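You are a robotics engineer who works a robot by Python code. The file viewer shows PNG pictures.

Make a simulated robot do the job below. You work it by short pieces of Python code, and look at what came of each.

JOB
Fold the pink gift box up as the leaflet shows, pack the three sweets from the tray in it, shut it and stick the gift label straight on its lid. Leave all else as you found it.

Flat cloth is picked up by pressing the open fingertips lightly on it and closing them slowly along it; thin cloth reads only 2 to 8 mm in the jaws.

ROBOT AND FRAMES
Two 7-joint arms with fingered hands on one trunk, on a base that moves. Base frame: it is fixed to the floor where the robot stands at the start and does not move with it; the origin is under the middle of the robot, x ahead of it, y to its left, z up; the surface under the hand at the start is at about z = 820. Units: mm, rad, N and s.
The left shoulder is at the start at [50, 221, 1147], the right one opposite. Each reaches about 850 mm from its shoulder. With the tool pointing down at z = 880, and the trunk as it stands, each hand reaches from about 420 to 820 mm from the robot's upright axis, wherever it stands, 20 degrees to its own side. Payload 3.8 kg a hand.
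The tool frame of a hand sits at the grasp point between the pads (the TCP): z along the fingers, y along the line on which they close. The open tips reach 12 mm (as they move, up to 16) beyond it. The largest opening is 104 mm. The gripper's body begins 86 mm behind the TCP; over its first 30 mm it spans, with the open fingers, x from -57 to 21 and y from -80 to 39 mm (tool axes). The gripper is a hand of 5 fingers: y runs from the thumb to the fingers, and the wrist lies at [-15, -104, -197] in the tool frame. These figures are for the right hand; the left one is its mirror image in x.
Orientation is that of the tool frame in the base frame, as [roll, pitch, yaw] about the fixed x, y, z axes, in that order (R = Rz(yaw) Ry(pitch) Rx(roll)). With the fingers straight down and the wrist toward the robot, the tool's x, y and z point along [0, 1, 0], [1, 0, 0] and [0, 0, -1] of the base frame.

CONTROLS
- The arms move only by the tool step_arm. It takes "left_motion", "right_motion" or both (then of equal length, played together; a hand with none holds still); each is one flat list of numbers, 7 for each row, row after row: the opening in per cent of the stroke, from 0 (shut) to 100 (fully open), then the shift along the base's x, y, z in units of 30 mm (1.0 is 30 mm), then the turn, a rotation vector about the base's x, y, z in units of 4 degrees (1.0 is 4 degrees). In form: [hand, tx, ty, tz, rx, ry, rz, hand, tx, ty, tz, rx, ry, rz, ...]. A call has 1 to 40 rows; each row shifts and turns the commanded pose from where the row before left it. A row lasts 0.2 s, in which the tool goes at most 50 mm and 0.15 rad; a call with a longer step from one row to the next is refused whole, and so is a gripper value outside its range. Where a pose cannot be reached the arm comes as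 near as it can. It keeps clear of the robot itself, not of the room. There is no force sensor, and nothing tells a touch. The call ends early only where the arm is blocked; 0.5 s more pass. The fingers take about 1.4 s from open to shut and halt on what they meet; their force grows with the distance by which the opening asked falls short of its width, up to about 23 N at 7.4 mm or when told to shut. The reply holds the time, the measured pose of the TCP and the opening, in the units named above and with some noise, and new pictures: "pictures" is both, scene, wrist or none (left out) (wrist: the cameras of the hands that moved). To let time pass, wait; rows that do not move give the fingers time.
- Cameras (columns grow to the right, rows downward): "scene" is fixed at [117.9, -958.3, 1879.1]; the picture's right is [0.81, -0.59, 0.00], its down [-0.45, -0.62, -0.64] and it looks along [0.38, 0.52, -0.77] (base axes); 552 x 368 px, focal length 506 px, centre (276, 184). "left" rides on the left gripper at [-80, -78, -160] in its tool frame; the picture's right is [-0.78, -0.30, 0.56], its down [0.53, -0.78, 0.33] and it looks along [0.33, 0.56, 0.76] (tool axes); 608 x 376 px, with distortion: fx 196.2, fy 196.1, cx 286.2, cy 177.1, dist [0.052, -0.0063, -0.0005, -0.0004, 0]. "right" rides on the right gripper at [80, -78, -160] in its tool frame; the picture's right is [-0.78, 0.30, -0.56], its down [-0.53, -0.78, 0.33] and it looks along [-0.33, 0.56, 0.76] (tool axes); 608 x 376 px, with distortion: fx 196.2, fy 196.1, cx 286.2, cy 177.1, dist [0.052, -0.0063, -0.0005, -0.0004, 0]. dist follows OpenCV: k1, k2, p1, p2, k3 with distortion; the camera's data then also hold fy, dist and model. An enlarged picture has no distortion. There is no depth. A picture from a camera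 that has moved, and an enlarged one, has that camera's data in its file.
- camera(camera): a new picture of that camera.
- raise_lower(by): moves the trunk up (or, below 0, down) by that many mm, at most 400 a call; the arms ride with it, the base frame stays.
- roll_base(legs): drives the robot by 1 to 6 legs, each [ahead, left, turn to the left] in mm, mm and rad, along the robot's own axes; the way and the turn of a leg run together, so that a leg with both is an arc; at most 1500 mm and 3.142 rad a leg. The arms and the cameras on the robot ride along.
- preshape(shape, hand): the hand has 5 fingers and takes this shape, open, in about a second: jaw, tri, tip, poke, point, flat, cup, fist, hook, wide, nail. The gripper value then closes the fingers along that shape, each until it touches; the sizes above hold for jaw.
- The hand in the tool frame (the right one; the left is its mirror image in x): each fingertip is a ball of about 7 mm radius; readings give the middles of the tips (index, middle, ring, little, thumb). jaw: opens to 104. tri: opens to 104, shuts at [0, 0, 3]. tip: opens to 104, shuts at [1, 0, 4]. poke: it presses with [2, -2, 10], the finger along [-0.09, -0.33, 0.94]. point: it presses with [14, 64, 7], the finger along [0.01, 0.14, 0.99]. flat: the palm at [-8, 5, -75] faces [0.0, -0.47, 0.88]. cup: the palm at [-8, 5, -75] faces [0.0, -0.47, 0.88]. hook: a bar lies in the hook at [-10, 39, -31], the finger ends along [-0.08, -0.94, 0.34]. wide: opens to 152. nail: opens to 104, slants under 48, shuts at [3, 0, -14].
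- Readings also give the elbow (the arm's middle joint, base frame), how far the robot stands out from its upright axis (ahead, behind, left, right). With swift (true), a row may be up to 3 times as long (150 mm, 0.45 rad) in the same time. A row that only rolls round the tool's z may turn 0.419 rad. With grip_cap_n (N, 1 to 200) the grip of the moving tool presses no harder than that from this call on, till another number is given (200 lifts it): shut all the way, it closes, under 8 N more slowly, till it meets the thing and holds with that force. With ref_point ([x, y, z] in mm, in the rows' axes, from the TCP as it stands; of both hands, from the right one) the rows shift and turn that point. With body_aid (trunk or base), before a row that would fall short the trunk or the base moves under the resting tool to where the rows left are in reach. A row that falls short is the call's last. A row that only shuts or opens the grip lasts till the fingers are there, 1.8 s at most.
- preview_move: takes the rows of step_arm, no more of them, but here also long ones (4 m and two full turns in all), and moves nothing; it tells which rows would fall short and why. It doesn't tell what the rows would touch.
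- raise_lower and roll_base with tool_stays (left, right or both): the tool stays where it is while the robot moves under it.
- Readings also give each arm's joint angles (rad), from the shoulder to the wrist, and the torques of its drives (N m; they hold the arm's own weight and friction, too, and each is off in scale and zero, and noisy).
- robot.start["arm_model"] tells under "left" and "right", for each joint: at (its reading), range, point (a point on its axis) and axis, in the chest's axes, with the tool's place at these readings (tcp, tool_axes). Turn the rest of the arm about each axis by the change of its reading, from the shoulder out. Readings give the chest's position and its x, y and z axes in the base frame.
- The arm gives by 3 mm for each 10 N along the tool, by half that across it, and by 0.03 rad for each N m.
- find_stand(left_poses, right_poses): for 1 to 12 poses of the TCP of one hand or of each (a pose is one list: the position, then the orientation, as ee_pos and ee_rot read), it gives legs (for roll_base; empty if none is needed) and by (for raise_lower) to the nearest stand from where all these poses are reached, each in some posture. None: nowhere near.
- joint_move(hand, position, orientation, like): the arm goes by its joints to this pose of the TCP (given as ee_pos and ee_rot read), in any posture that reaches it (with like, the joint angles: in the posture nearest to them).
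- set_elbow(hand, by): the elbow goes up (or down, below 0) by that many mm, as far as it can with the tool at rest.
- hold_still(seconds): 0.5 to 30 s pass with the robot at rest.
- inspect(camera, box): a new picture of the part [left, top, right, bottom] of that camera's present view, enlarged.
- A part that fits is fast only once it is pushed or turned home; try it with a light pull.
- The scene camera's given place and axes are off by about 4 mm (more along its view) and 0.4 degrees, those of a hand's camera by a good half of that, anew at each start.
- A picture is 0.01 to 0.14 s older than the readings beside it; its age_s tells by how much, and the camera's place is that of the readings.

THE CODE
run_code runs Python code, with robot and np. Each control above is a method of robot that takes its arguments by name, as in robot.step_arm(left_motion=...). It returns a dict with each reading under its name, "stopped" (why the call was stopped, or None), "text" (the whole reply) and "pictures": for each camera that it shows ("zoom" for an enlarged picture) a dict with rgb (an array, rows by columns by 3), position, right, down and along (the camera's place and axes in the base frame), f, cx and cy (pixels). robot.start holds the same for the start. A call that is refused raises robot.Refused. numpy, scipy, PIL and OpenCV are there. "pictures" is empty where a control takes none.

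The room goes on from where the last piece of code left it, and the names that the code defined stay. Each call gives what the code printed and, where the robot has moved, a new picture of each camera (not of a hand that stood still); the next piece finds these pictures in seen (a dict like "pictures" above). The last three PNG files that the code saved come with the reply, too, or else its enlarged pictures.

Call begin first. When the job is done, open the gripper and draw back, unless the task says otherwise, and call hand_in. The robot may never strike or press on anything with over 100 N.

Request:
begin()

```text
The code runs in /workdir/runs/start0.
clock: 0.0
left_ee_pos: [467.7, -66.2, 1087.9]
left_ee_rot: [3.141, -0.002, 1.571]
left_gripper_width: 103.7
left_shape: jaw
left_fingertips: [[-5.9, 58.0, 2.5], [11.3, 58.7, 4.0], [28.1, 60.4, 0.7], [43.2, 56.8, -19.0], [0.5, -58.7, 2.4]]
left_joint angles: [1.562, 0.12, -1.028, 1.773, 0.791, -2.011, 1.244]
left_joint torques: [14.31, 1.02, 5.47, 1.86, -0.64, 0.46, 0.05]
left_elbow: [342.7, 231.2, 1115.6]
right_ee_pos: [353.4, -480.5, 1097.4]
right_ee_rot: [-3.14, 0.0, 1.571]
right_gripper_width: 103.7
right_shape: jaw
right_fingertips: [[5.8, 57.4, 3.7], [-11.2, 59.6, 4.3], [-27.8, 58.7, 0.4], [-43.1, 56.7, -18.6], [-0.2, -58.9, 2.2]]
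right_joint angles: [0.213, 1.011, 0.894, 2.068, 1.25, -1.983, 0.045]
right_joint torques: [4.66, 12.27, 4.04, 1.98, -0.01, 0.76, 0.08]
right_elbow: [80.3, -480.5, 1012.6]
trunk travel left (down, up): [-225.0, 231.0]
robot x, y, heading: [-2.1, 0.0, -0.001]
stands out: [545.0, 316.0, 297.0, 543.0]
chest position: [11.2, -0.3, 1152.2]
chest axes: [[0.99, 0.0, -0.141], [0.0, 1.0, 0.0001], [0.141, -0.0001, 0.99]]
at 0 s; pictures: scene, right, left
```

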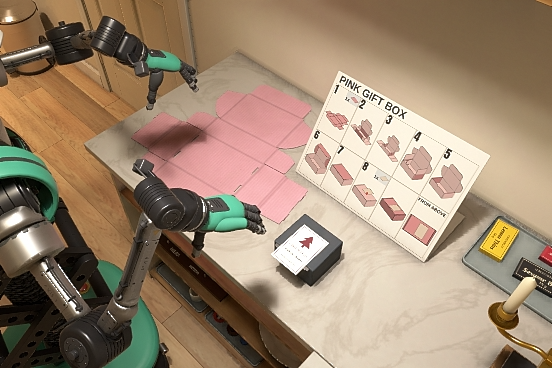

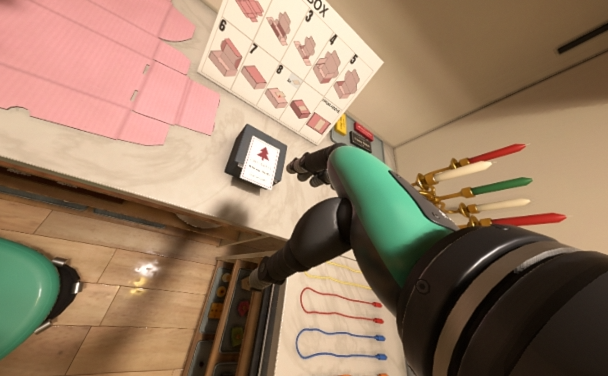

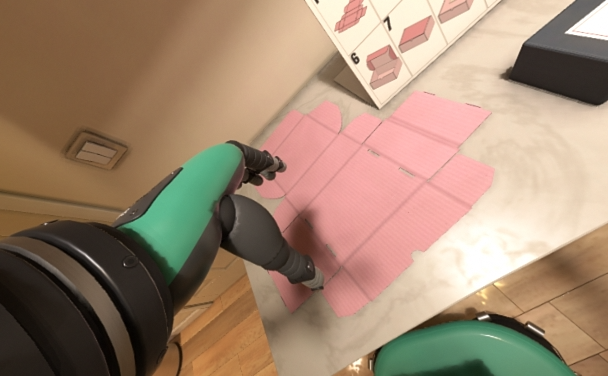

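```python
from PIL import Image
import cv2
def save(p,name):
    Image.fromarray(p['rgb']).save(name)
print(robot.start.keys())
r=robot.inspect(camera='scene',box=[295,65,495,265]); save(r['pictures']['zoom'],'a.png'); print(r['text'], r['pictures']['zoom']['rgb'].shape)
r=robot.inspect(camera='scene',box=[120,70,330,240]); save(r['pictures']['zoom'],'b.png')
r=robot.inspect(camera='scene',box=[440,190,552,368]); save(r['pictures']['zoom'],'c.png')
```

```text
dict_keys(['stopped', 'text', 'clock', 'left_ee_pos', 'left_ee_rot', 'left_gripper_width', 'left_shape', 'left_fingertips', 'left_joint angles', 'left_joint torques', 'left_elbow', 'right_ee_pos', 'right_ee_rot', 'right_gripper_width', 'right_shape', 'right_fingertips', 'right_joint angles', 'right_joint torques', 'right_elbow', 'trunk travel left (down, up)', 'robot x, y, heading', 'stands out', 'chest position', 'chest axes', 'pictures', 'arm_model'])
1.84 times; it has an f, cx and cy of its own (368, 552, 3)
at 0 s; pictures: a.png, b.png, c.png
```

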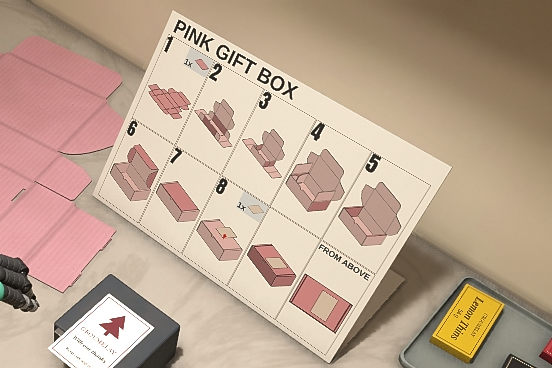

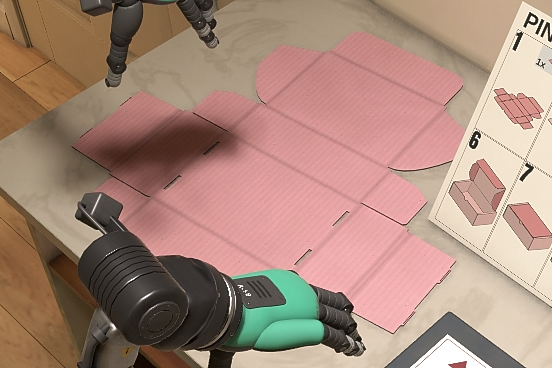

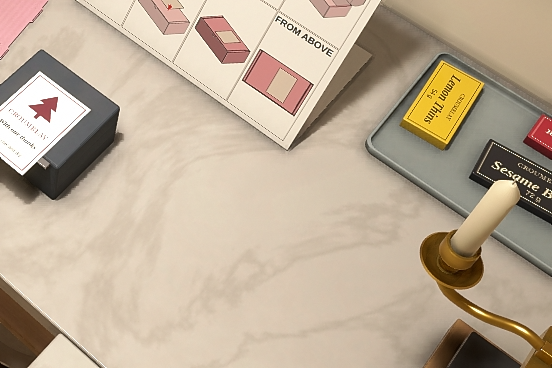

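```python
def zoom(cam,box,name=None,scale=1):
    r=robot.inspect(camera=cam,box=box); p=r['pictures']['zoom']
    if name:
        im=Image.fromarray(p['rgb'])
        if scale!=1: im=im.resize((int(im.width*scale),int(im.height*scale)),Image.LANCZOS)
        im.save(name)
    return p
zoom('scene',[318,85,408,145],'a.png',2)
zoom('scene',[370,110,460,170],'b.png',2)
zoom('scene',[395,140,485,200],'c.png',2)
```

```text
at 0 s; pictures: a.png, b.png, c.png
```

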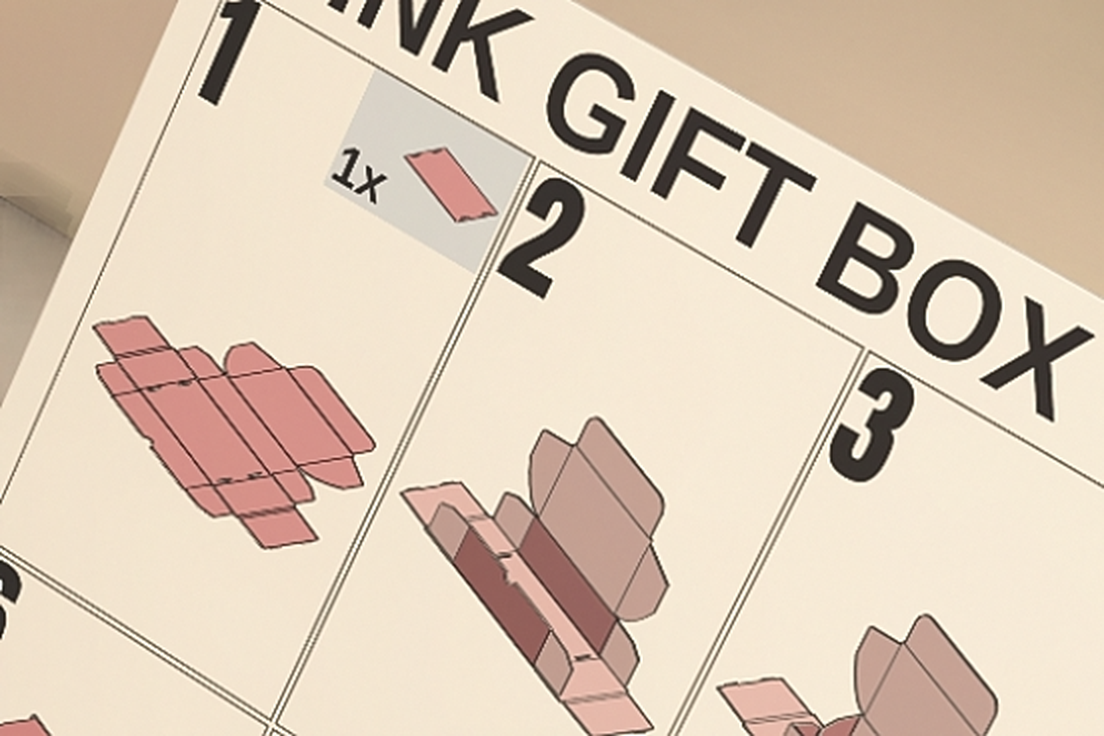

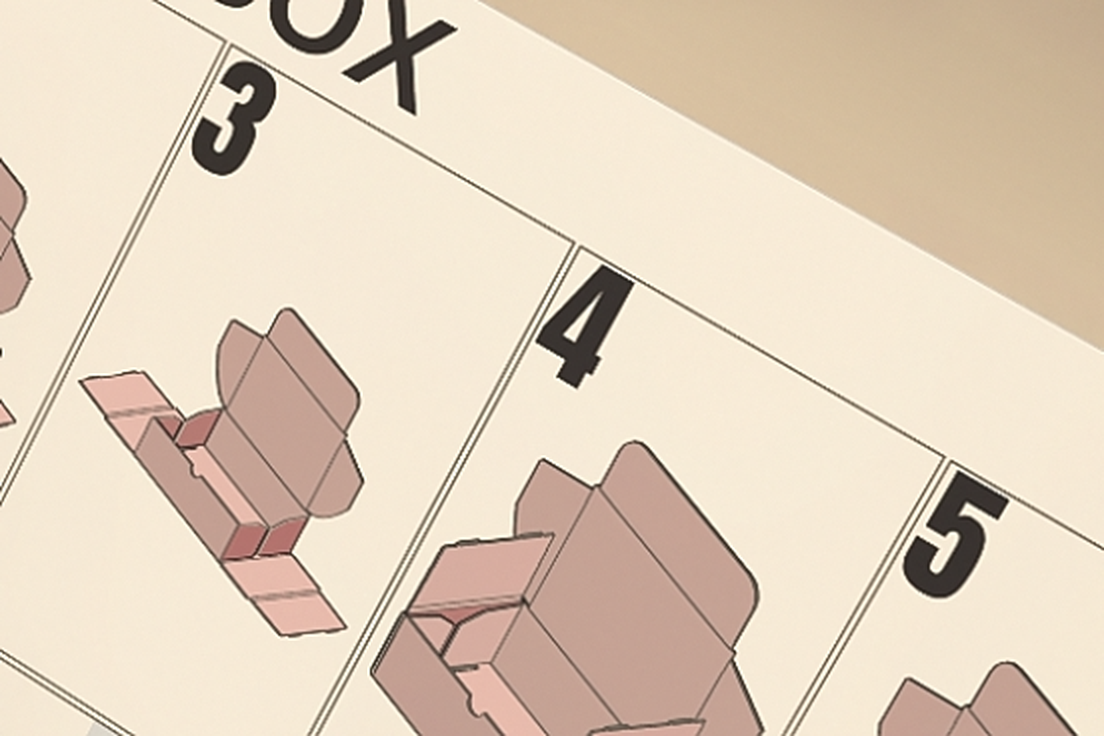

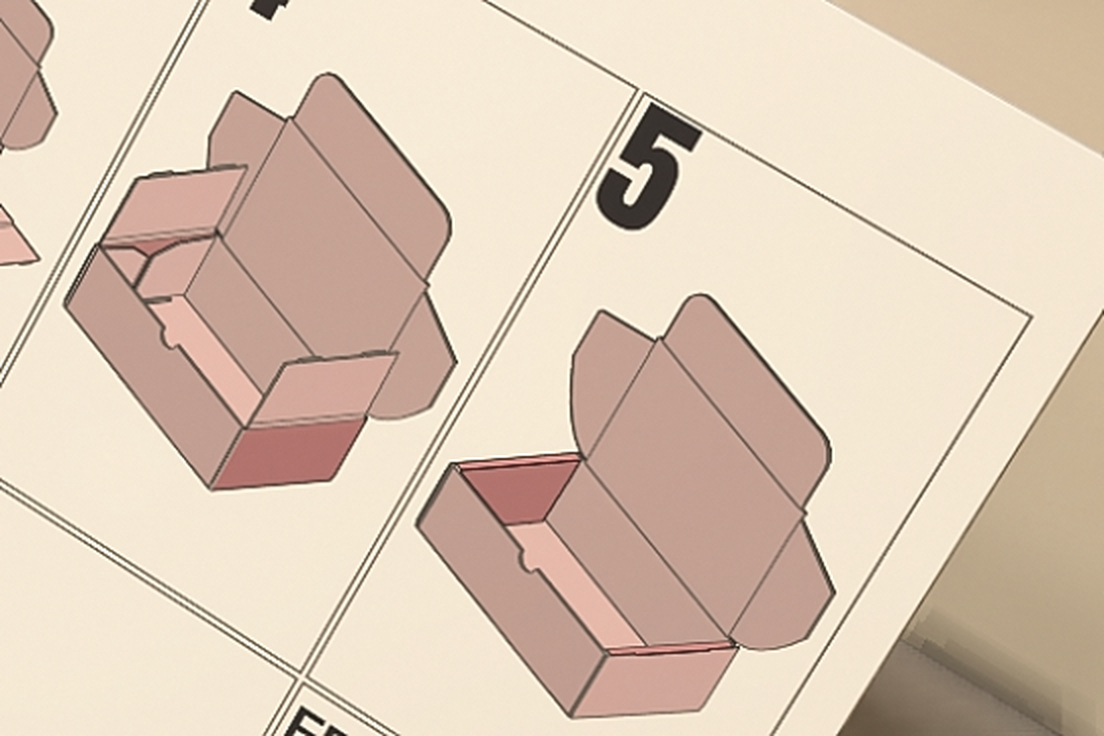

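```python
zoom('scene',[295,130,385,190],'a.png',2)
zoom('scene',[335,160,425,220],'b.png',2)
zoom('scene',[375,190,465,250],'c.png',2)
```

```text
at 0 s; pictures: a.png, b.png, c.png
```

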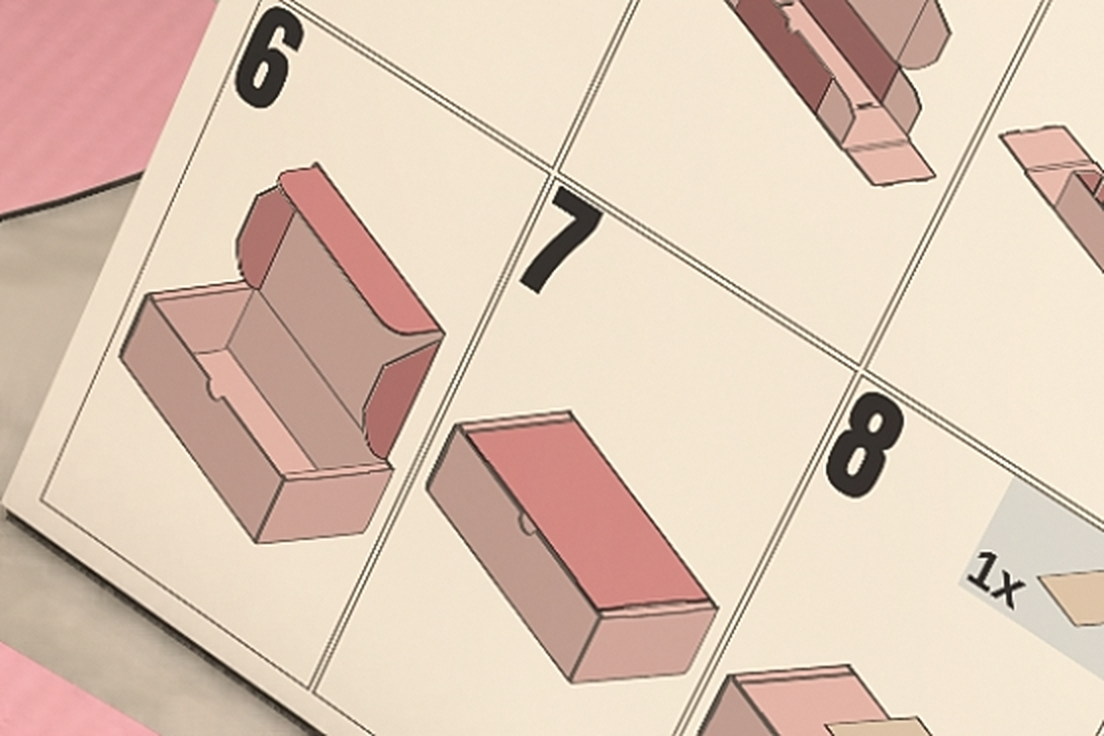

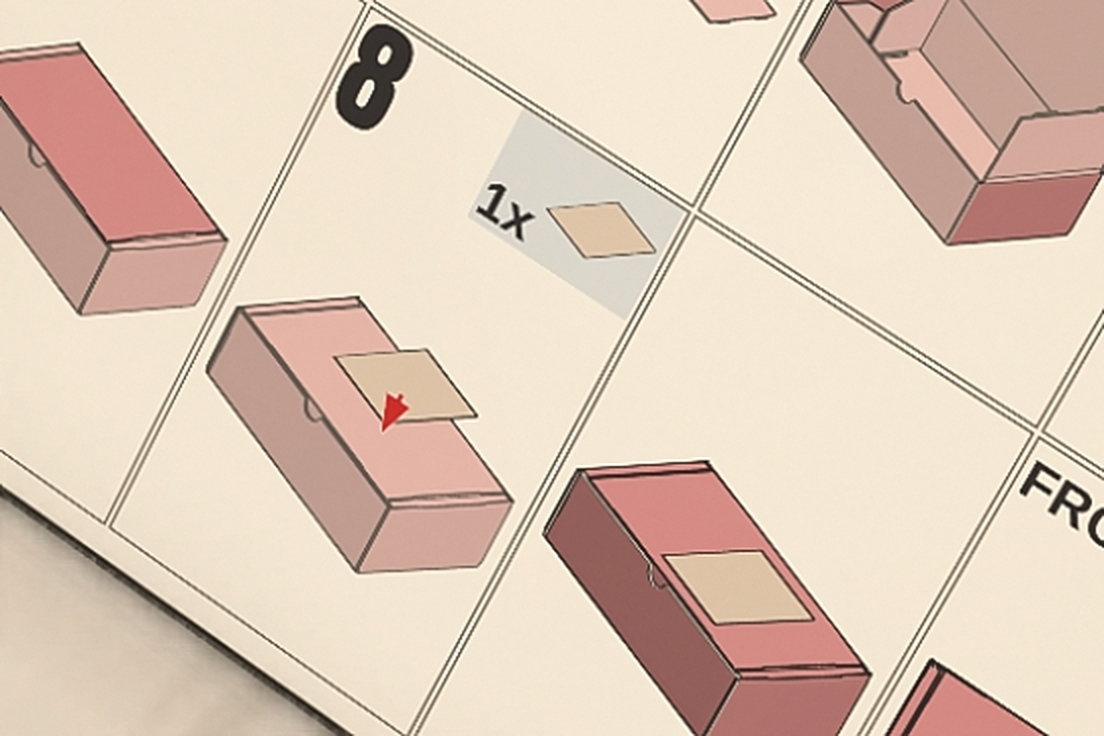

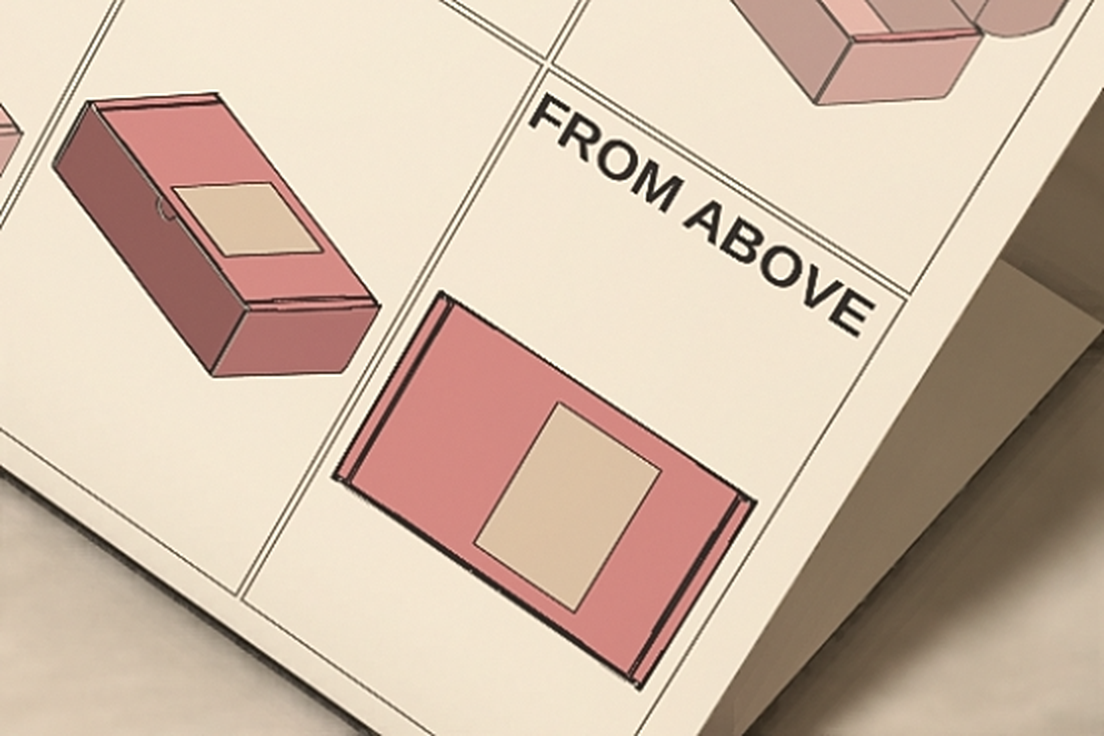

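```python
from scipy.spatial.transform import Rotation as Rot
np.set_printoptions(precision=1,suppress=True,linewidth=160)
S0=robot.start['pictures']
for k,p in S0.items(): print(k,{a:b for a,b in p.items() if a!='rgb'})
print(robot.start['arm_model'])
def camK(p):
    fx=p.get('f',p.get('fx')); fy=p.get('fy',fx)
    K=np.array([[fx,0,p['cx']],[0,fy,p['cy']],[0,0,1.]])
    d=np.array(p.get('dist',[0,0,0,0,0]),float)
    R=np.array([p['right'],p['down'],p['along']],float)
    return K,d,R,np.array(p['position'],float)
def proj(p,P):
    K,d,R,c=camK(p); P=np.array(P,float).reshape(-1,3)
    Q=(P-c)@R.T
    x=Q[:,0]/Q[:,2]; y=Q[:,1]/Q[:,2]; r2=x*x+y*y
    k=1+d[0]*r2+d[1]*r2**2+d[4]*r2**3
    xd=x*k+2*d[2]*x*y+d[3]*(r2+2*x*x); yd=y*k+d[2]*(r2+2*y*y)+2*d[3]*x*y
    uv=np.c_[K[0,0]*xd+K[0,2],K[1,1]*yd+K[1,2]]
    uv[(Q[:,2]<=0)|(r2>6)]=-1e4
    return uv
def ray(p,uv):
    K,d,R,c=camK(p)
    xy=cv2.undistortPointsIter(np.array(uv,float).reshape(-1,1,2),K,d,None,None,(3,50,1e-9)).reshape(2)
    v=R.T@np.array([xy[0],xy[1],1]); return c,v/np.linalg.norm(v)
def hit(p,uv,z=820,ax=2):
    c,v=ray(p,uv); return c+v*(z-c[ax])/v[ax]
def tri(*obs):
    A=np.zeros((3,3));b=np.zeros(3);rs=[]
    for p,uv in obs:
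        c,v=ray(p,uv);M=np.eye(3)-np.outer(v,v);A+=M;b+=M@c;rs.append((c,M))
    X=np.linalg.solve(A,b); return X,[round(float(np.linalg.norm(M@(X-c))),1) for c,M in rs]
def ortho(p,xr,yr,z=820,s=2,name=None,grid=50):
    # picture: up = +x, left = +y
    xs=np.arange(xr[1],xr[0],-1/s); ys=np.arange(yr[1],yr[0],-1/s)
    X,Y=np.meshgrid(xs,ys,indexing='ij')
    uv=proj(p,np.c_[X.ravel(),Y.ravel(),np.full(X.size,z)]).astype(np.float32)
    im=cv2.remap(np.ascontiguousarray(p['rgb']),uv[:,0].reshape(X.shape),uv[:,1].reshape(X.shape),cv2.INTER_CUBIC)
    if grid:
        for x in np.arange(np.ceil(xr[0]/grid)*grid,xr[1],grid):
            v=int(round((xr[1]-x)*s)); cv2.putText(im,str(int(x)),(2,v-2),0,0.4,(0,0,255),1)
            for y in np.arange(np.ceil(yr[0]/grid)*grid,yr[1],grid):
                u=int(round((yr[1]-y)*s)); cv2.drawMarker(im,(u,v),(0,0,255),cv2.MARKER_CROSS,7,1)
        for y in np.arange(np.ceil(yr[0]/grid)*grid,yr[1],grid):
            u=int(round((yr[1]-y)*s)); cv2.putText(im,str(int(y)),(u-10,12),0,0.4,(0,0,255),1)
    if name: Image.fromarray(im).save(name)
    return im
ortho(S0['scene'],(300,1000),(-1000,300),s=1,name='a.png',grid=100)
ortho(S0['left'],(350,850),(-400,250),s=1.6,name='b.png')
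ortho(S0['right'],(350,850),(-550,100),s=1.6,name='c.png');
```

```text
scene {'position': array([ 117.9, -958.3, 1879.1]), 'right': array([ 0.8, -0.6,  0. ]), 'down': array([-0.5, -0.6, -0.6]), 'along': array([ 0.4,  0.5, -0.8]), 'f': 505.5, 'cx': 276.0, 'cy': 184.0, 'age_s': 0.025}
right {'position': array([ 275.9, -400.5, 1256.7]), 'right': array([ 0.3, -0.8,  0.6]), 'down': array([-0.8, -0.5, -0.3]), 'along': array([ 0.6, -0.3, -0.8]), 'f': 196.2, 'cx': 286.2, 'cy': 177.1, 'fy': 196.1, 'dist': array([ 0.1, -0. , -0. , -0. ,  0. ]), 'model': 'radial', 'age_s': 0.044}
left {'position': array([ 390.8, -148.5, 1247.3]), 'right': array([-0.3, -0.8, -0.6]), 'down': array([-0.8,  0.5, -0.3]), 'along': array([ 0.6,  0.3, -0.8]), 'f': 196.2, 'cx': 286.2, 'cy': 177.1, 'fy': 196.1, 'dist': array([ 0.1, -0. , -0. , -0. ,  0. ]), 'model': 'radial', 'age_s': 0.045}
{'left': {'at': [1.56277, 0.11956, -1.02887, 1.7736, 0.79133, -2.0101, 1.2439], 'range': [[-1.15192, 2.96706], [-0.40143, 2.56563], [-2.56563, 2.56563], [0.03491, 2.51327], [-2.86234, 2.86234], [-2.00713, 2.00713], [-3.00197, 3.00197]], 'point': [[39.7, 152.2, 0.2], [39.7, 221.3, 0.2], [126.7, 231.7, -0.5], [332.8, 230.9, 13.2], [352.1, 139.4, 69.1], [330.7, -51.8, 182.0], [369.7, -51.8, 143.2]], 'axis': [[0.0, -1.0, 0.0001], [0.0078, 0.0001, 1.0], [-0.9928, -0.1193, 0.0077], [0.0549, -0.5123, -0.8571], [0.096, 0.8571, -0.5061], [-0.6684, -0.3213, -0.6708], [-0.7084, -0.0001, 0.7058]], 'slides': [False, False, False, False, False, False, False], 'tcp': [461.9, -66.8, 1.5], 'tool_axes': [[-0.0001, 1.0, 0.0], [0.99, 0.0001, 0.141], [0.141, 0.0, -0.99]]}, 'right': {'at': [0.2131, 1.01142, 0.89308, 2.06769, 1.25, -1.98339, 0.04485], 'range': [[-1.15192, 2.96706], [-0.40143, 2.56563], [-2.56563, 2.56563], [0.03491, 2.51327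], [-2.86234, 2.86234], [-2.00713, 2.00713], [-3.00197, 3.00197]], 'point': [[39.7, -151.9, 0.2], [39.7, -220.9, 0.3], [49.6, -295.2, -45.2], [86.5, -480.7, -128.2], [134.1, -504.3, -33.0], [214.9, -495.2, 174.7], [253.9, -495.2, 135.9]], 'axis': [[0.0, -1.0, 0.0001], [-0.9773, 0.0, -0.2117], [0.1123, -0.8476, -0.5186], [-0.8739, -0.3327, 0.3545], [0.3623, 0.0407, 0.9312], [0.0321, -0.999, 0.0312], [0.7081, 0.0007, -0.7061]], 'slides': [False, False, False, False, False, False, False], 'tcp': [346.0, -480.0, -5.9], 'tool_axes': [[-0.0005, 1.0, 0.0005], [0.9901, 0.0004, 0.1406], [0.1406, 0.0006, -0.9901]]}}
at 0 s; pictures: a.png, b.png, c.png
```

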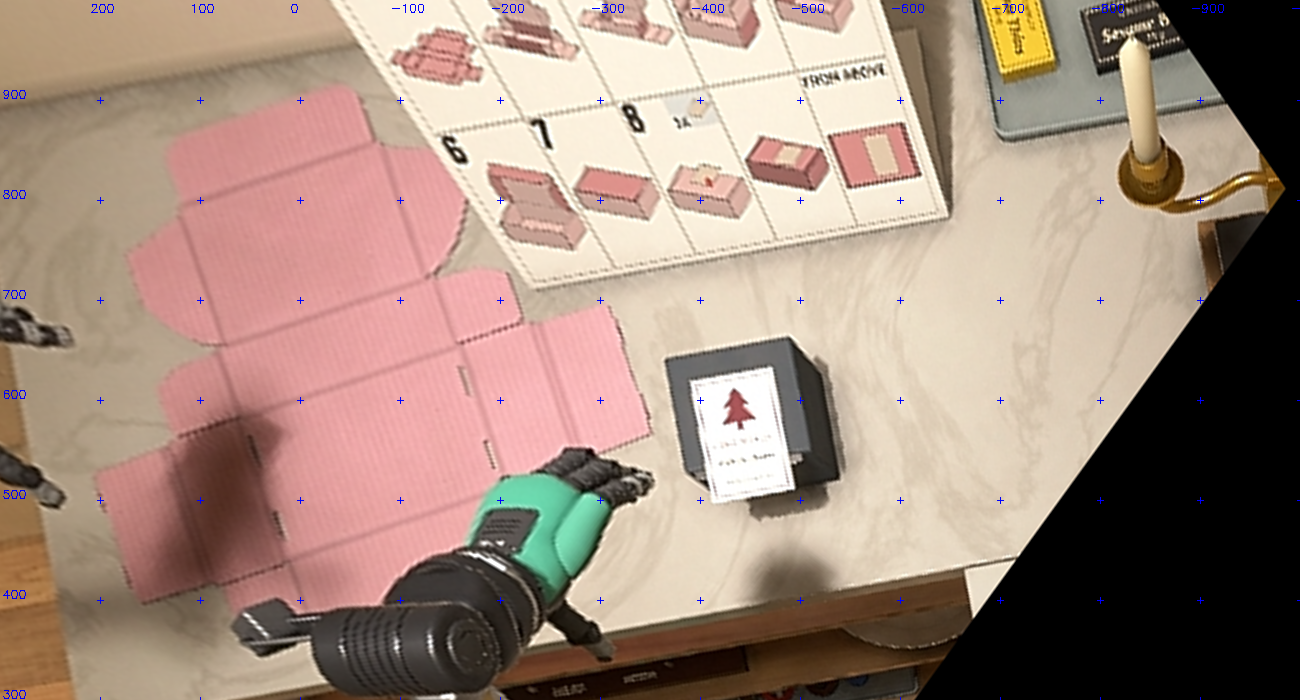

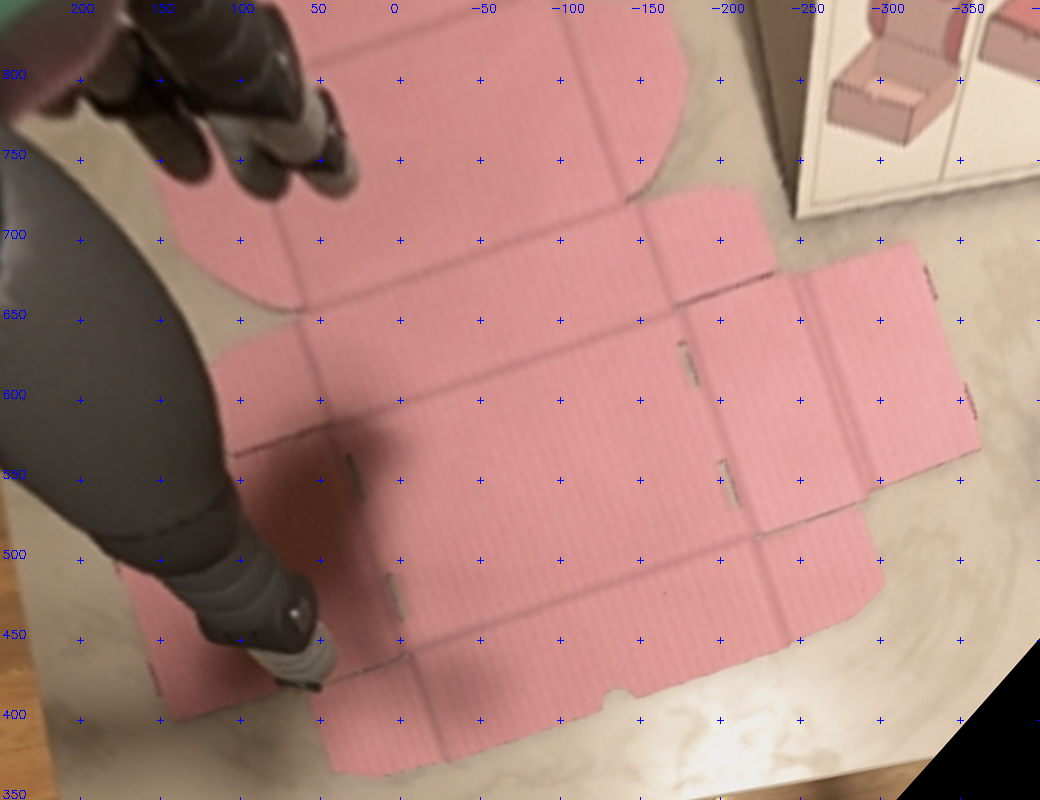

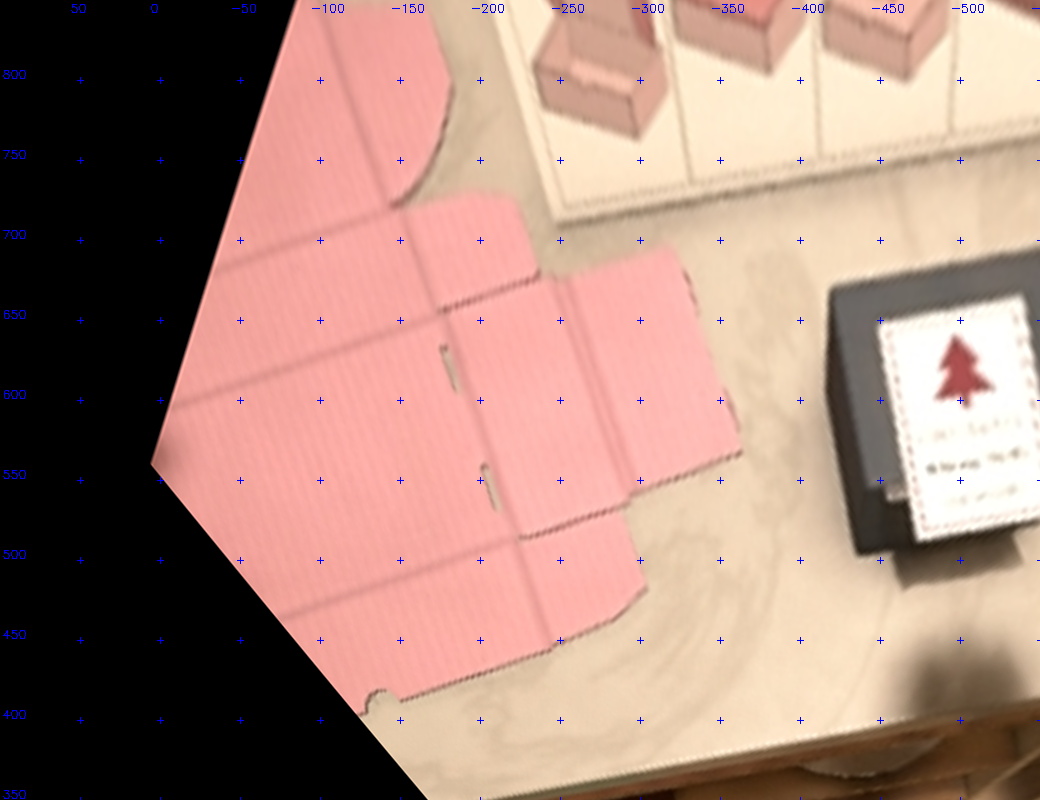

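```python
pz1=zoom('left',[380,70,520,200],'a.png',1.6)
pz2=zoom('left',[300,200,480,330],'b.png',1.6)
pz3=zoom('right',[90,30,250,160],'c.png',1.6)
```

```text
at 0 s; pictures: a.png, b.png, c.png
```

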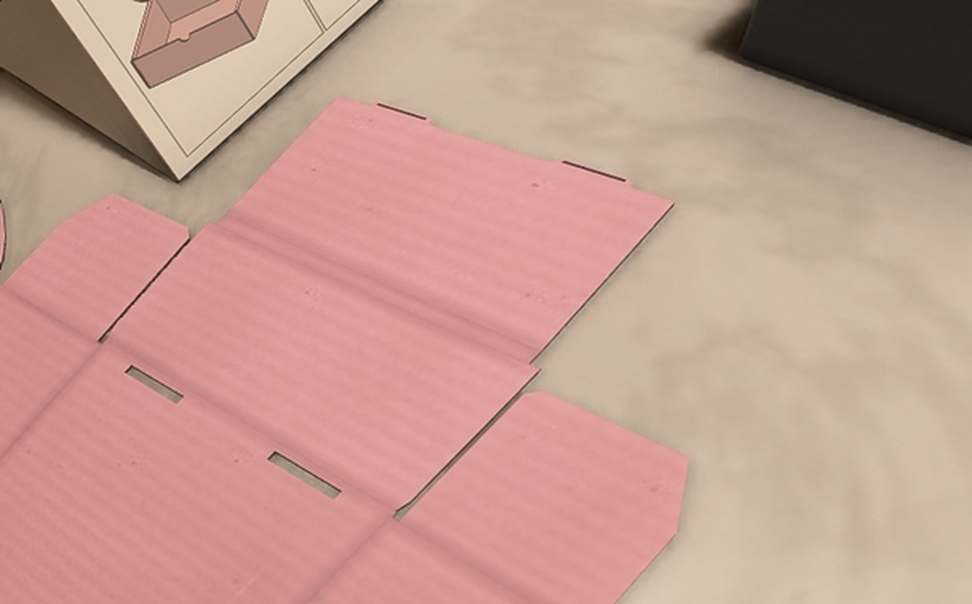

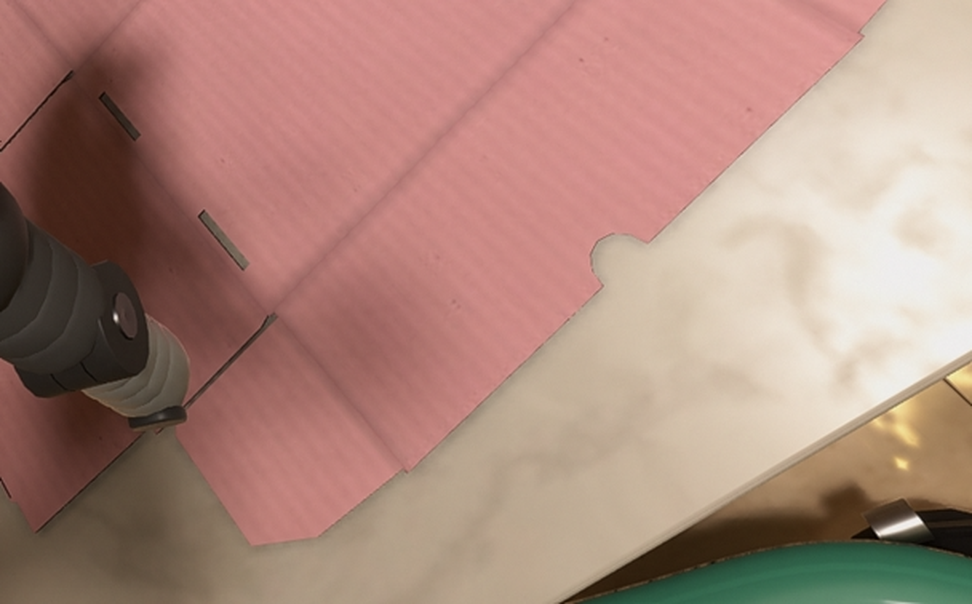

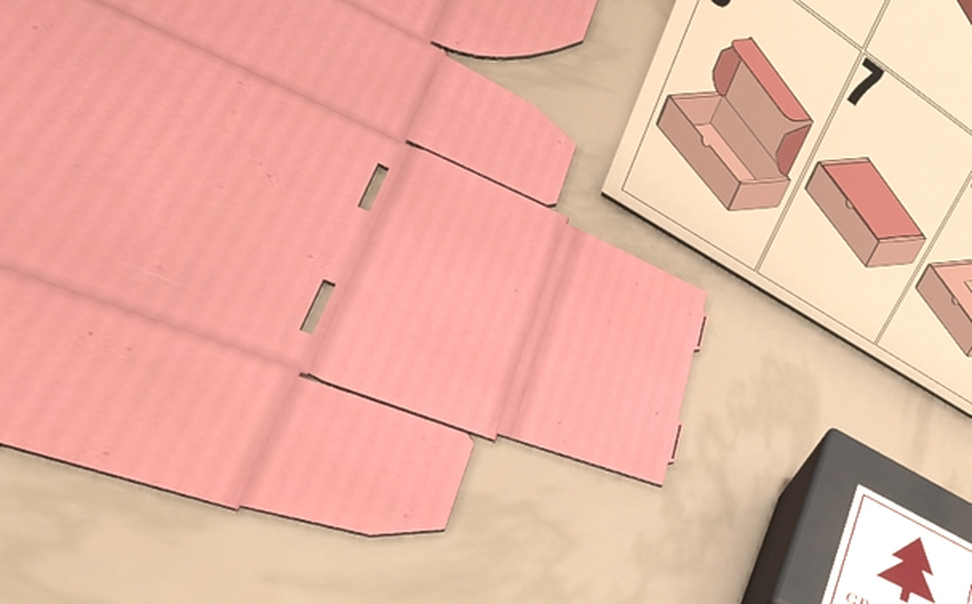

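```python
r=robot.preshape(shape='nail',hand='left'); print(r['text'])
r=robot.preshape(shape='nail',hand='right')
r=robot.step_arm(left_motion=[40,0,0,0,0,0,0]*2,right_motion=[40,0,0,0,0,0,0]*2); print(r['text'])
zoom('left',[220,130,360,300],'a.png',1.6)
zoom('scene',[130,40,220,120],'b.png',1.6)
zoom('scene',[180,180,280,265],'c.png',1.6);
```

```text
clock: 0.9
left_ee_pos: [467.7, -66.2, 1088.0]
left_ee_rot: [3.141, -0.002, 1.571]
left_gripper_width: 103.2
left_shape: nail
left_fingertips: [[-0.8, 58.0, 2.9], [8.5, -2.7, -41.7], [24.1, -7.9, -50.3], [36.6, -8.9, -55.6], [0.5, -58.7, 2.4]]
left_joint angles: [1.562, 0.119, -1.03, 1.773, 0.791, -2.011, 1.244]
left_joint torques: [14.56, 0.76, 5.61, 1.68, -0.58, 0.45, 0.03]
left_elbow: [342.7, 231.2, 1115.6]
right_ee_pos: [353.3, -480.6, 1097.4]
right_ee_rot: [-3.14, 0.0, 1.571]
right_gripper_width: 103.7
right_shape: jaw
right_fingertips: [[5.8, 57.4, 3.7], [-11.2, 59.6, 4.3], [-27.8, 58.7, 0.4], [-43.1, 56.7, -18.6], [-0.2, -58.9, 2.2]]
right_joint angles: [0.213, 1.011, 0.894, 2.068, 1.25, -1.983, 0.045]
right_joint torques: [4.4, 12.17, 3.72, 2.17, 0.02, 0.78, 0.02]
right_elbow: [80.3, -480.5, 1012.6]
trunk travel left (down, up): [-225.0, 231.0]
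robot x, y, heading: [-2.1, 0.0, -0.001]
stands out: [536.0, 316.0, 296.0, 543.0]
chest position: [11.1, -0.3, 1152.2]
chest axes: [[0.99, 0.0, -0.141], [0.0, 1.0, 0.0001], [0.141, -0.0001, 0.99]]
clock: 3.6
left_ee_pos: [467.7, -66.2, 1087.9]
left_ee_rot: [3.141, -0.002, 1.571]
left_gripper_width: 41.6
left_shape: nail
left_fingertips: [[-1.5, 27.9, -14.0], [9.0, -3.3, -47.4], [24.4, -6.9, -55.4], [36.8, -8.0, -62.6], [-1.3, -29.5, -14.5]]
left_joint angles: [1.562, 0.12, -1.028, 1.773, 0.791, -2.011, 1.244]
left_joint torques: [14.28, 1.12, 5.63, 1.82, -0.62, 0.38, 0.05]
left_elbow: [342.7, 231.2, 1115.6]
right_ee_pos: [353.4, -480.6, 1097.4]
right_ee_rot: [-3.14, 0.0, 1.571]
right_gripper_width: 41.4
right_shape: nail
right_fingertips: [[0.4, 27.6, -13.9], [-8.8, -4.1, -47.0], [-24.4, -6.4, -55.1], [-36.3, -8.3, -61.7], [1.2, -28.9, -14.7]]
right_joint angles: [0.213, 1.011, 0.894, 2.068, 1.25, -1.983, 0.045]
right_joint torques: [4.73, 11.91, 4.06, 1.92, 0.04, 0.7, 0.06]
right_elbow: [80.3, -480.5, 1012.6]
left joints allow a turn about the tool's z of: [2.793, -1.571]
right joints allow a turn about the tool's z of: [1.047, -2.793]
trunk travel left (down, up): [-225.0, 231.0]
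robot x, y, heading: [-2.1, 0.0, -0.001]
stands out: [536.0, 316.0, 296.0, 543.0]
chest position: [11.2, -0.3, 1152.2]
chest axes: [[0.99, 0.0, -0.141], [0.0, 1.0, 0.0001], [0.141, -0.0001, 0.99]]
at 4 s; pictures: scene, right, left, a.png, b.png, c.png
```

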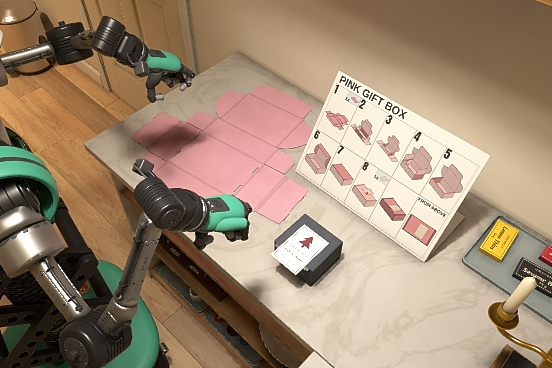

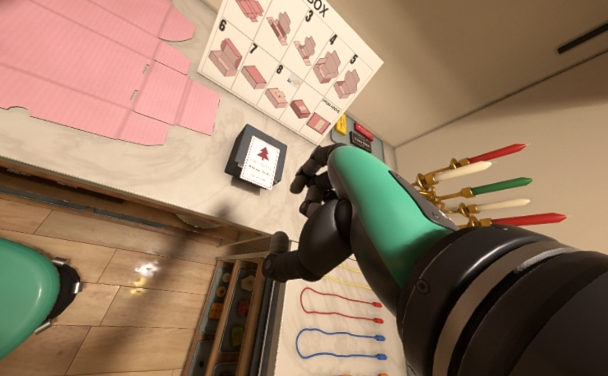

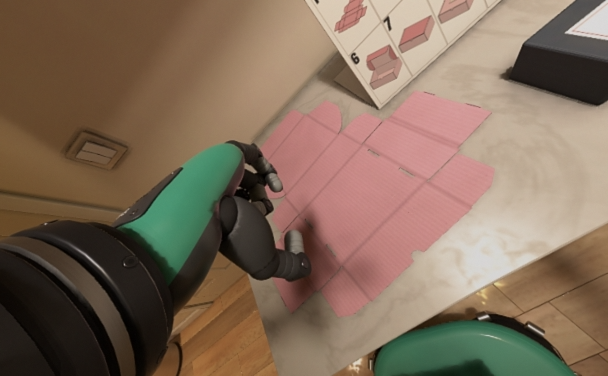

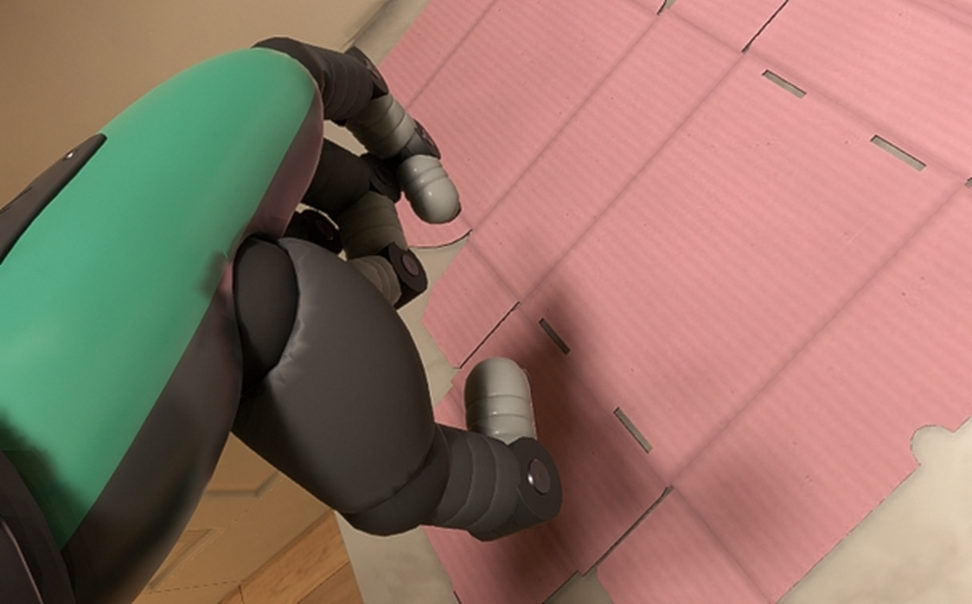

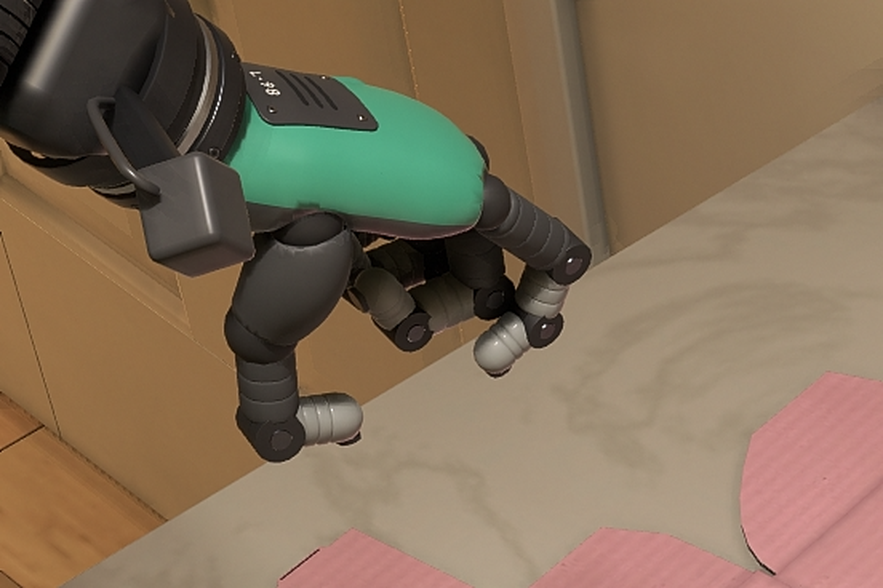

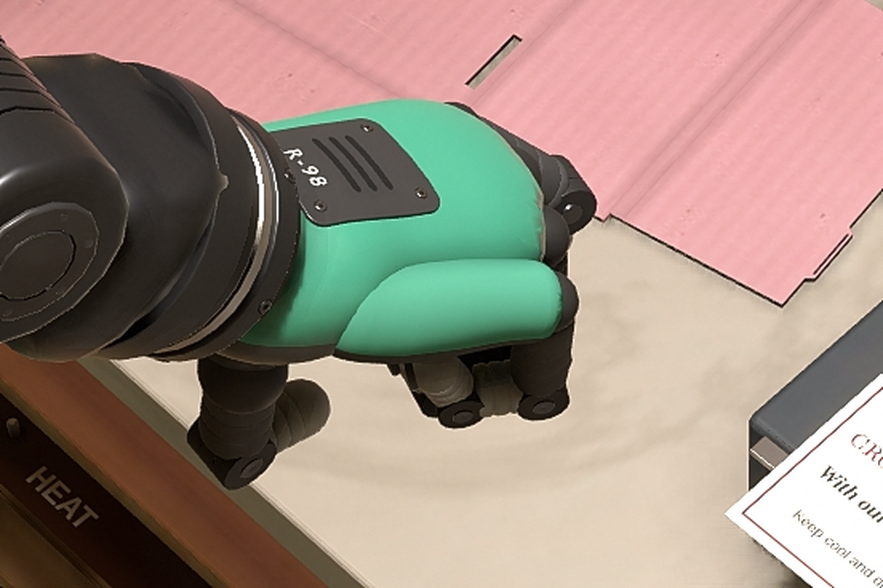

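```python
np.set_printoptions(precision=2,suppress=True,linewidth=160)
R0=np.array([[0,1,0],[1,0,0],[0,0,-1.]]).T
def ori(yaw=0,pitch=0,roll=0):
    # yaw: heading of tool y; pitch>0: fingers point ahead; roll>0: fingers point to the left
    return Rot.from_euler('z',yaw,degrees=True)*Rot.from_euler('x',roll,degrees=True)*Rot.from_euler('y',-pitch,degrees=True)*Rot.from_matrix(R0)
st={}; cmd={}
def upd(r):
    for k,v in r.items():
        if k not in('pictures',): st[k]=v
    return r
def meas(h): return np.array(st[h+'_ee_pos'],float),Rot.from_euler('xyz',st[h+'_ee_rot'])
def sync(h=None):
    for k in ([h] if h else ['left','right']):
        p,R=meas(k); o=cmd[k][2] if k in cmd else 40
        cmd[k]=[p,R,o]
def tips(h):
    p,R=meas(h); return p+R.apply(np.array(st[h+'_fingertips'],float))
upd(r); sync()
def fill(h,wps):
    out=[];p,R,o=cmd[h]
    for w in wps:
        w=list(w)+[None]*(3-len(w))
        p=np.array(w[0],float) if w[0] is not None else p
        R=w[1] if w[1] is not None else R
        o=w[2] if w[2] is not None else o
        out.append((p,R,o))
    return out
def plan(L=None,R=None,v=30,w=6,n=None):
    W={h:fill(h,x) for h,x in(('left',L),('right',R)) if x is not None}
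    m=max(len(x) for x in W.values())
    for h in W: W[h]+= [W[h][-1]]*(m-len(W[h]))
    cur={h:tuple(cmd[h]) for h in W}; poses={h:[] for h in W}
    for i in range(m):
        k=1
        for h in W:
            d=np.linalg.norm(W[h][i][0]-cur[h][0]); a=np.degrees((W[h][i][1]*cur[h][1].inv()).magnitude())
            k=max(k,int(np.ceil(d/v-1e-6)),int(np.ceil(a/w-1e-6)))
        if n: k=max(k,n)
        for h in W:
            p0,Ra,o0=cur[h];p1,Rb,o1=W[h][i]; rv=(Rb*Ra.inv()).as_rotvec()
            for j in range(1,k+1):
                t=j/k; poses[h].append((p0+(p1-p0)*t,Rot.from_rotvec(rv*t)*Ra,o0+(o1-o0)*t))
            cur[h]=W[h][i]
    return poses
def torows(start,ps):
    rows=[];p,R,_=start
    for q,Q,o in ps:
        rows+= [float(np.clip(o,0,100))]+list((q-p)/30)+list(np.degrees((Q*R.inv()).as_rotvec())/4); p,R=q,Q
    return [float(x) for x in rows]
def err(h):
    p,R=meas(h); return p-cmd[h][0],np.degrees((R*cmd[h][1].inv()).as_rotvec())
def show(hs=('left','right')):
    for h in hs:
        e,a=err(h); print(h,'pos',meas(h)[0],'err',e,'rot err',a,'w',st[h+'_gripper_width'])
def go(L=None,R=None,v=30,w=6,n=None,quiet=False,**kw):
    poses=plan(L,R,v,w,n); N=len(next(iter(poses.values())))
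    for i in range(0,N,40):
        a={h+'_motion':torows(cmd[h],poses[h][i:i+40]) for h in poses}
        r=upd(robot.step_arm(**a,**kw))
        for h in poses: cmd[h]=list(poses[h][i:i+40][-1])
        bad=r['stopped'] or any(s in r['text'] for s in('short','blocked'))
        if bad:
            print('STOPPED',r['stopped']); print('\n'.join(l for l in r['text'].split('\n') if not l.startswith(('left_','right_','chest','trunk','robot x','stands'))))
            show(poses.keys())
            for h in poses: sync(h)
            raise RuntimeError('stopped')
    if not quiet: show(poses.keys())
    return r
def prev(L=None,R=None,v=45,w=8):
    poses=plan(L,R,v,w); N=len(next(iter(poses.values())))
    if N>40: poses=plan(L,R,v*N/30,w*N/30)
    r=robot.preview_move(**{h+'_motion':torows(cmd[h],poses[h]) for h in poses}); print(r['text']); return r
def shape(h,s,o=100):
    upd(robot.preshape(shape=s,hand=h)); cmd[h][2]=100
    if o!=100: go(**{h[0].upper():[(None,None,o)]},quiet=True)
d=np.array([467,-66,1050])-S0['scene']['position']; d/=np.linalg.norm(d)
yv=np.array([d[1],-d[0],0]); yv/=np.linalg.norm(yv)
Rs=Rot.from_matrix(np.array([d,yv,np.cross(d,yv)]).T)
print(Rs.as_matrix())
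prev(L=[([467,-66,1050],Rs)])
```

```text
[[ 0.28  0.93 -0.24]
 [ 0.7  -0.36 -0.61]
 [-0.65  0.   -0.76]]
every row is in reach
left fingertips at the last pose, as now bent (base frame): [[497.0, -69.0, 1062.0], [478.0, -30.0, 1080.0], [482.0, -13.0, 1076.0], [485.0, -1.0, 1074.0], [444.0, -49.0, 1063.0]]
at 4 s; pictures: scene
```

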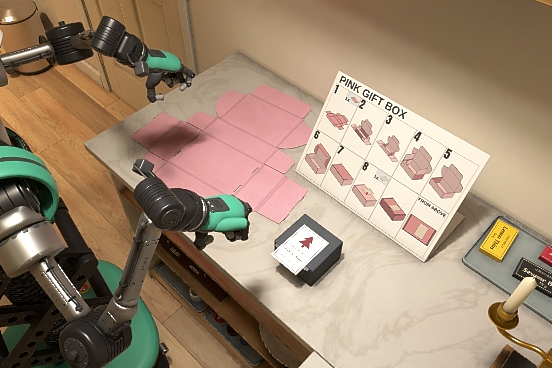

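```python
go(L=[([467,-66,1050],Rs)])
def zat(cam,P,half,name=None,scale=1.6):
    p=robot.camera(camera=cam)['pictures'][cam]
    uv=proj(p,P)[0]; H,W=p['rgb'].shape[:2]; hh=half*H/W
    cx=np.clip(uv[0],half,W-half); cy=np.clip(uv[1],hh,H-hh)
    return zoom(cam,[int(round(x)) for x in(cx-half,cy-hh,cx+half,cy+hh)],name,scale)
def toolview(p,h,name,s=6,yr=(-90,90),zr=(-90,25),x=0):
    P,R=meas(h)
    Y,Z=np.meshgrid(np.arange(yr[0],yr[1],1/s),np.arange(zr[0],zr[1],1/s))
    uv=proj(p,P+R.apply(np.c_[np.full(Y.size,x),Y.ravel(),Z.ravel()])).astype(np.float32)
    im=cv2.remap(np.ascontiguousarray(p['rgb']),uv[:,0].reshape(Y.shape),uv[:,1].reshape(Y.shape),cv2.INTER_CUBIC)
    for y in range(yr[0],yr[1],10):
        for z in range(zr[0],zr[1],10):
            cv2.drawMarker(im,(int((y-yr[0])*s),int((z-zr[0])*s)),(0,0,255) if (y or z) else (255,0,0),cv2.MARKER_CROSS,5 if (y or z) else 15,1)
    for t in st[h+'_fingertips']:
        cv2.circle(im,(int((t[1]-yr[0])*s),int((t[2]-zr[0])*s)),int(7*s),(255,255,0),1)
    Image.fromarray(im).save(name)
for o,nm in((45,'a.png'),(15,'b.png'),(100,'c.png')):
    go(L=[(None,None,o)],quiet=True); upd(robot.hold_still(seconds=0.5))
    print(st['left_fingertips'])
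    p=zat('scene',cmd['left'][0]+Rs.apply([0,0,-30]),46)
    toolview(p,'left',nm)
```

```text
left pos [ 467.3  -66.5 1050.2] err [ 0.3 -0.5  0.2] rot err [-0.06  0.1  -0.22] w 41.6
[[-1.2, 30.9, -14.0], [9.0, -3.3, -47.4], [24.4, -6.9, -55.4], [36.8, -8.0, -62.6], [-1.3, -31.0, -15.1]]
[[-2.3, 15.0, -12.9], [8.1, -4.6, -47.2], [24.4, -6.9, -55.4], [36.8, -8.0, -62.6], [-3.3, -15.9, -14.9]]
[[0.6, 58.0, 3.3], [8.1, -4.6, -47.2], [24.4, -6.9, -55.4], [36.8, -8.0, -62.6], [-1.0, -59.1, 2.6]]
at 11 s; pictures: scene, left, a.png, b.png, c.png
```

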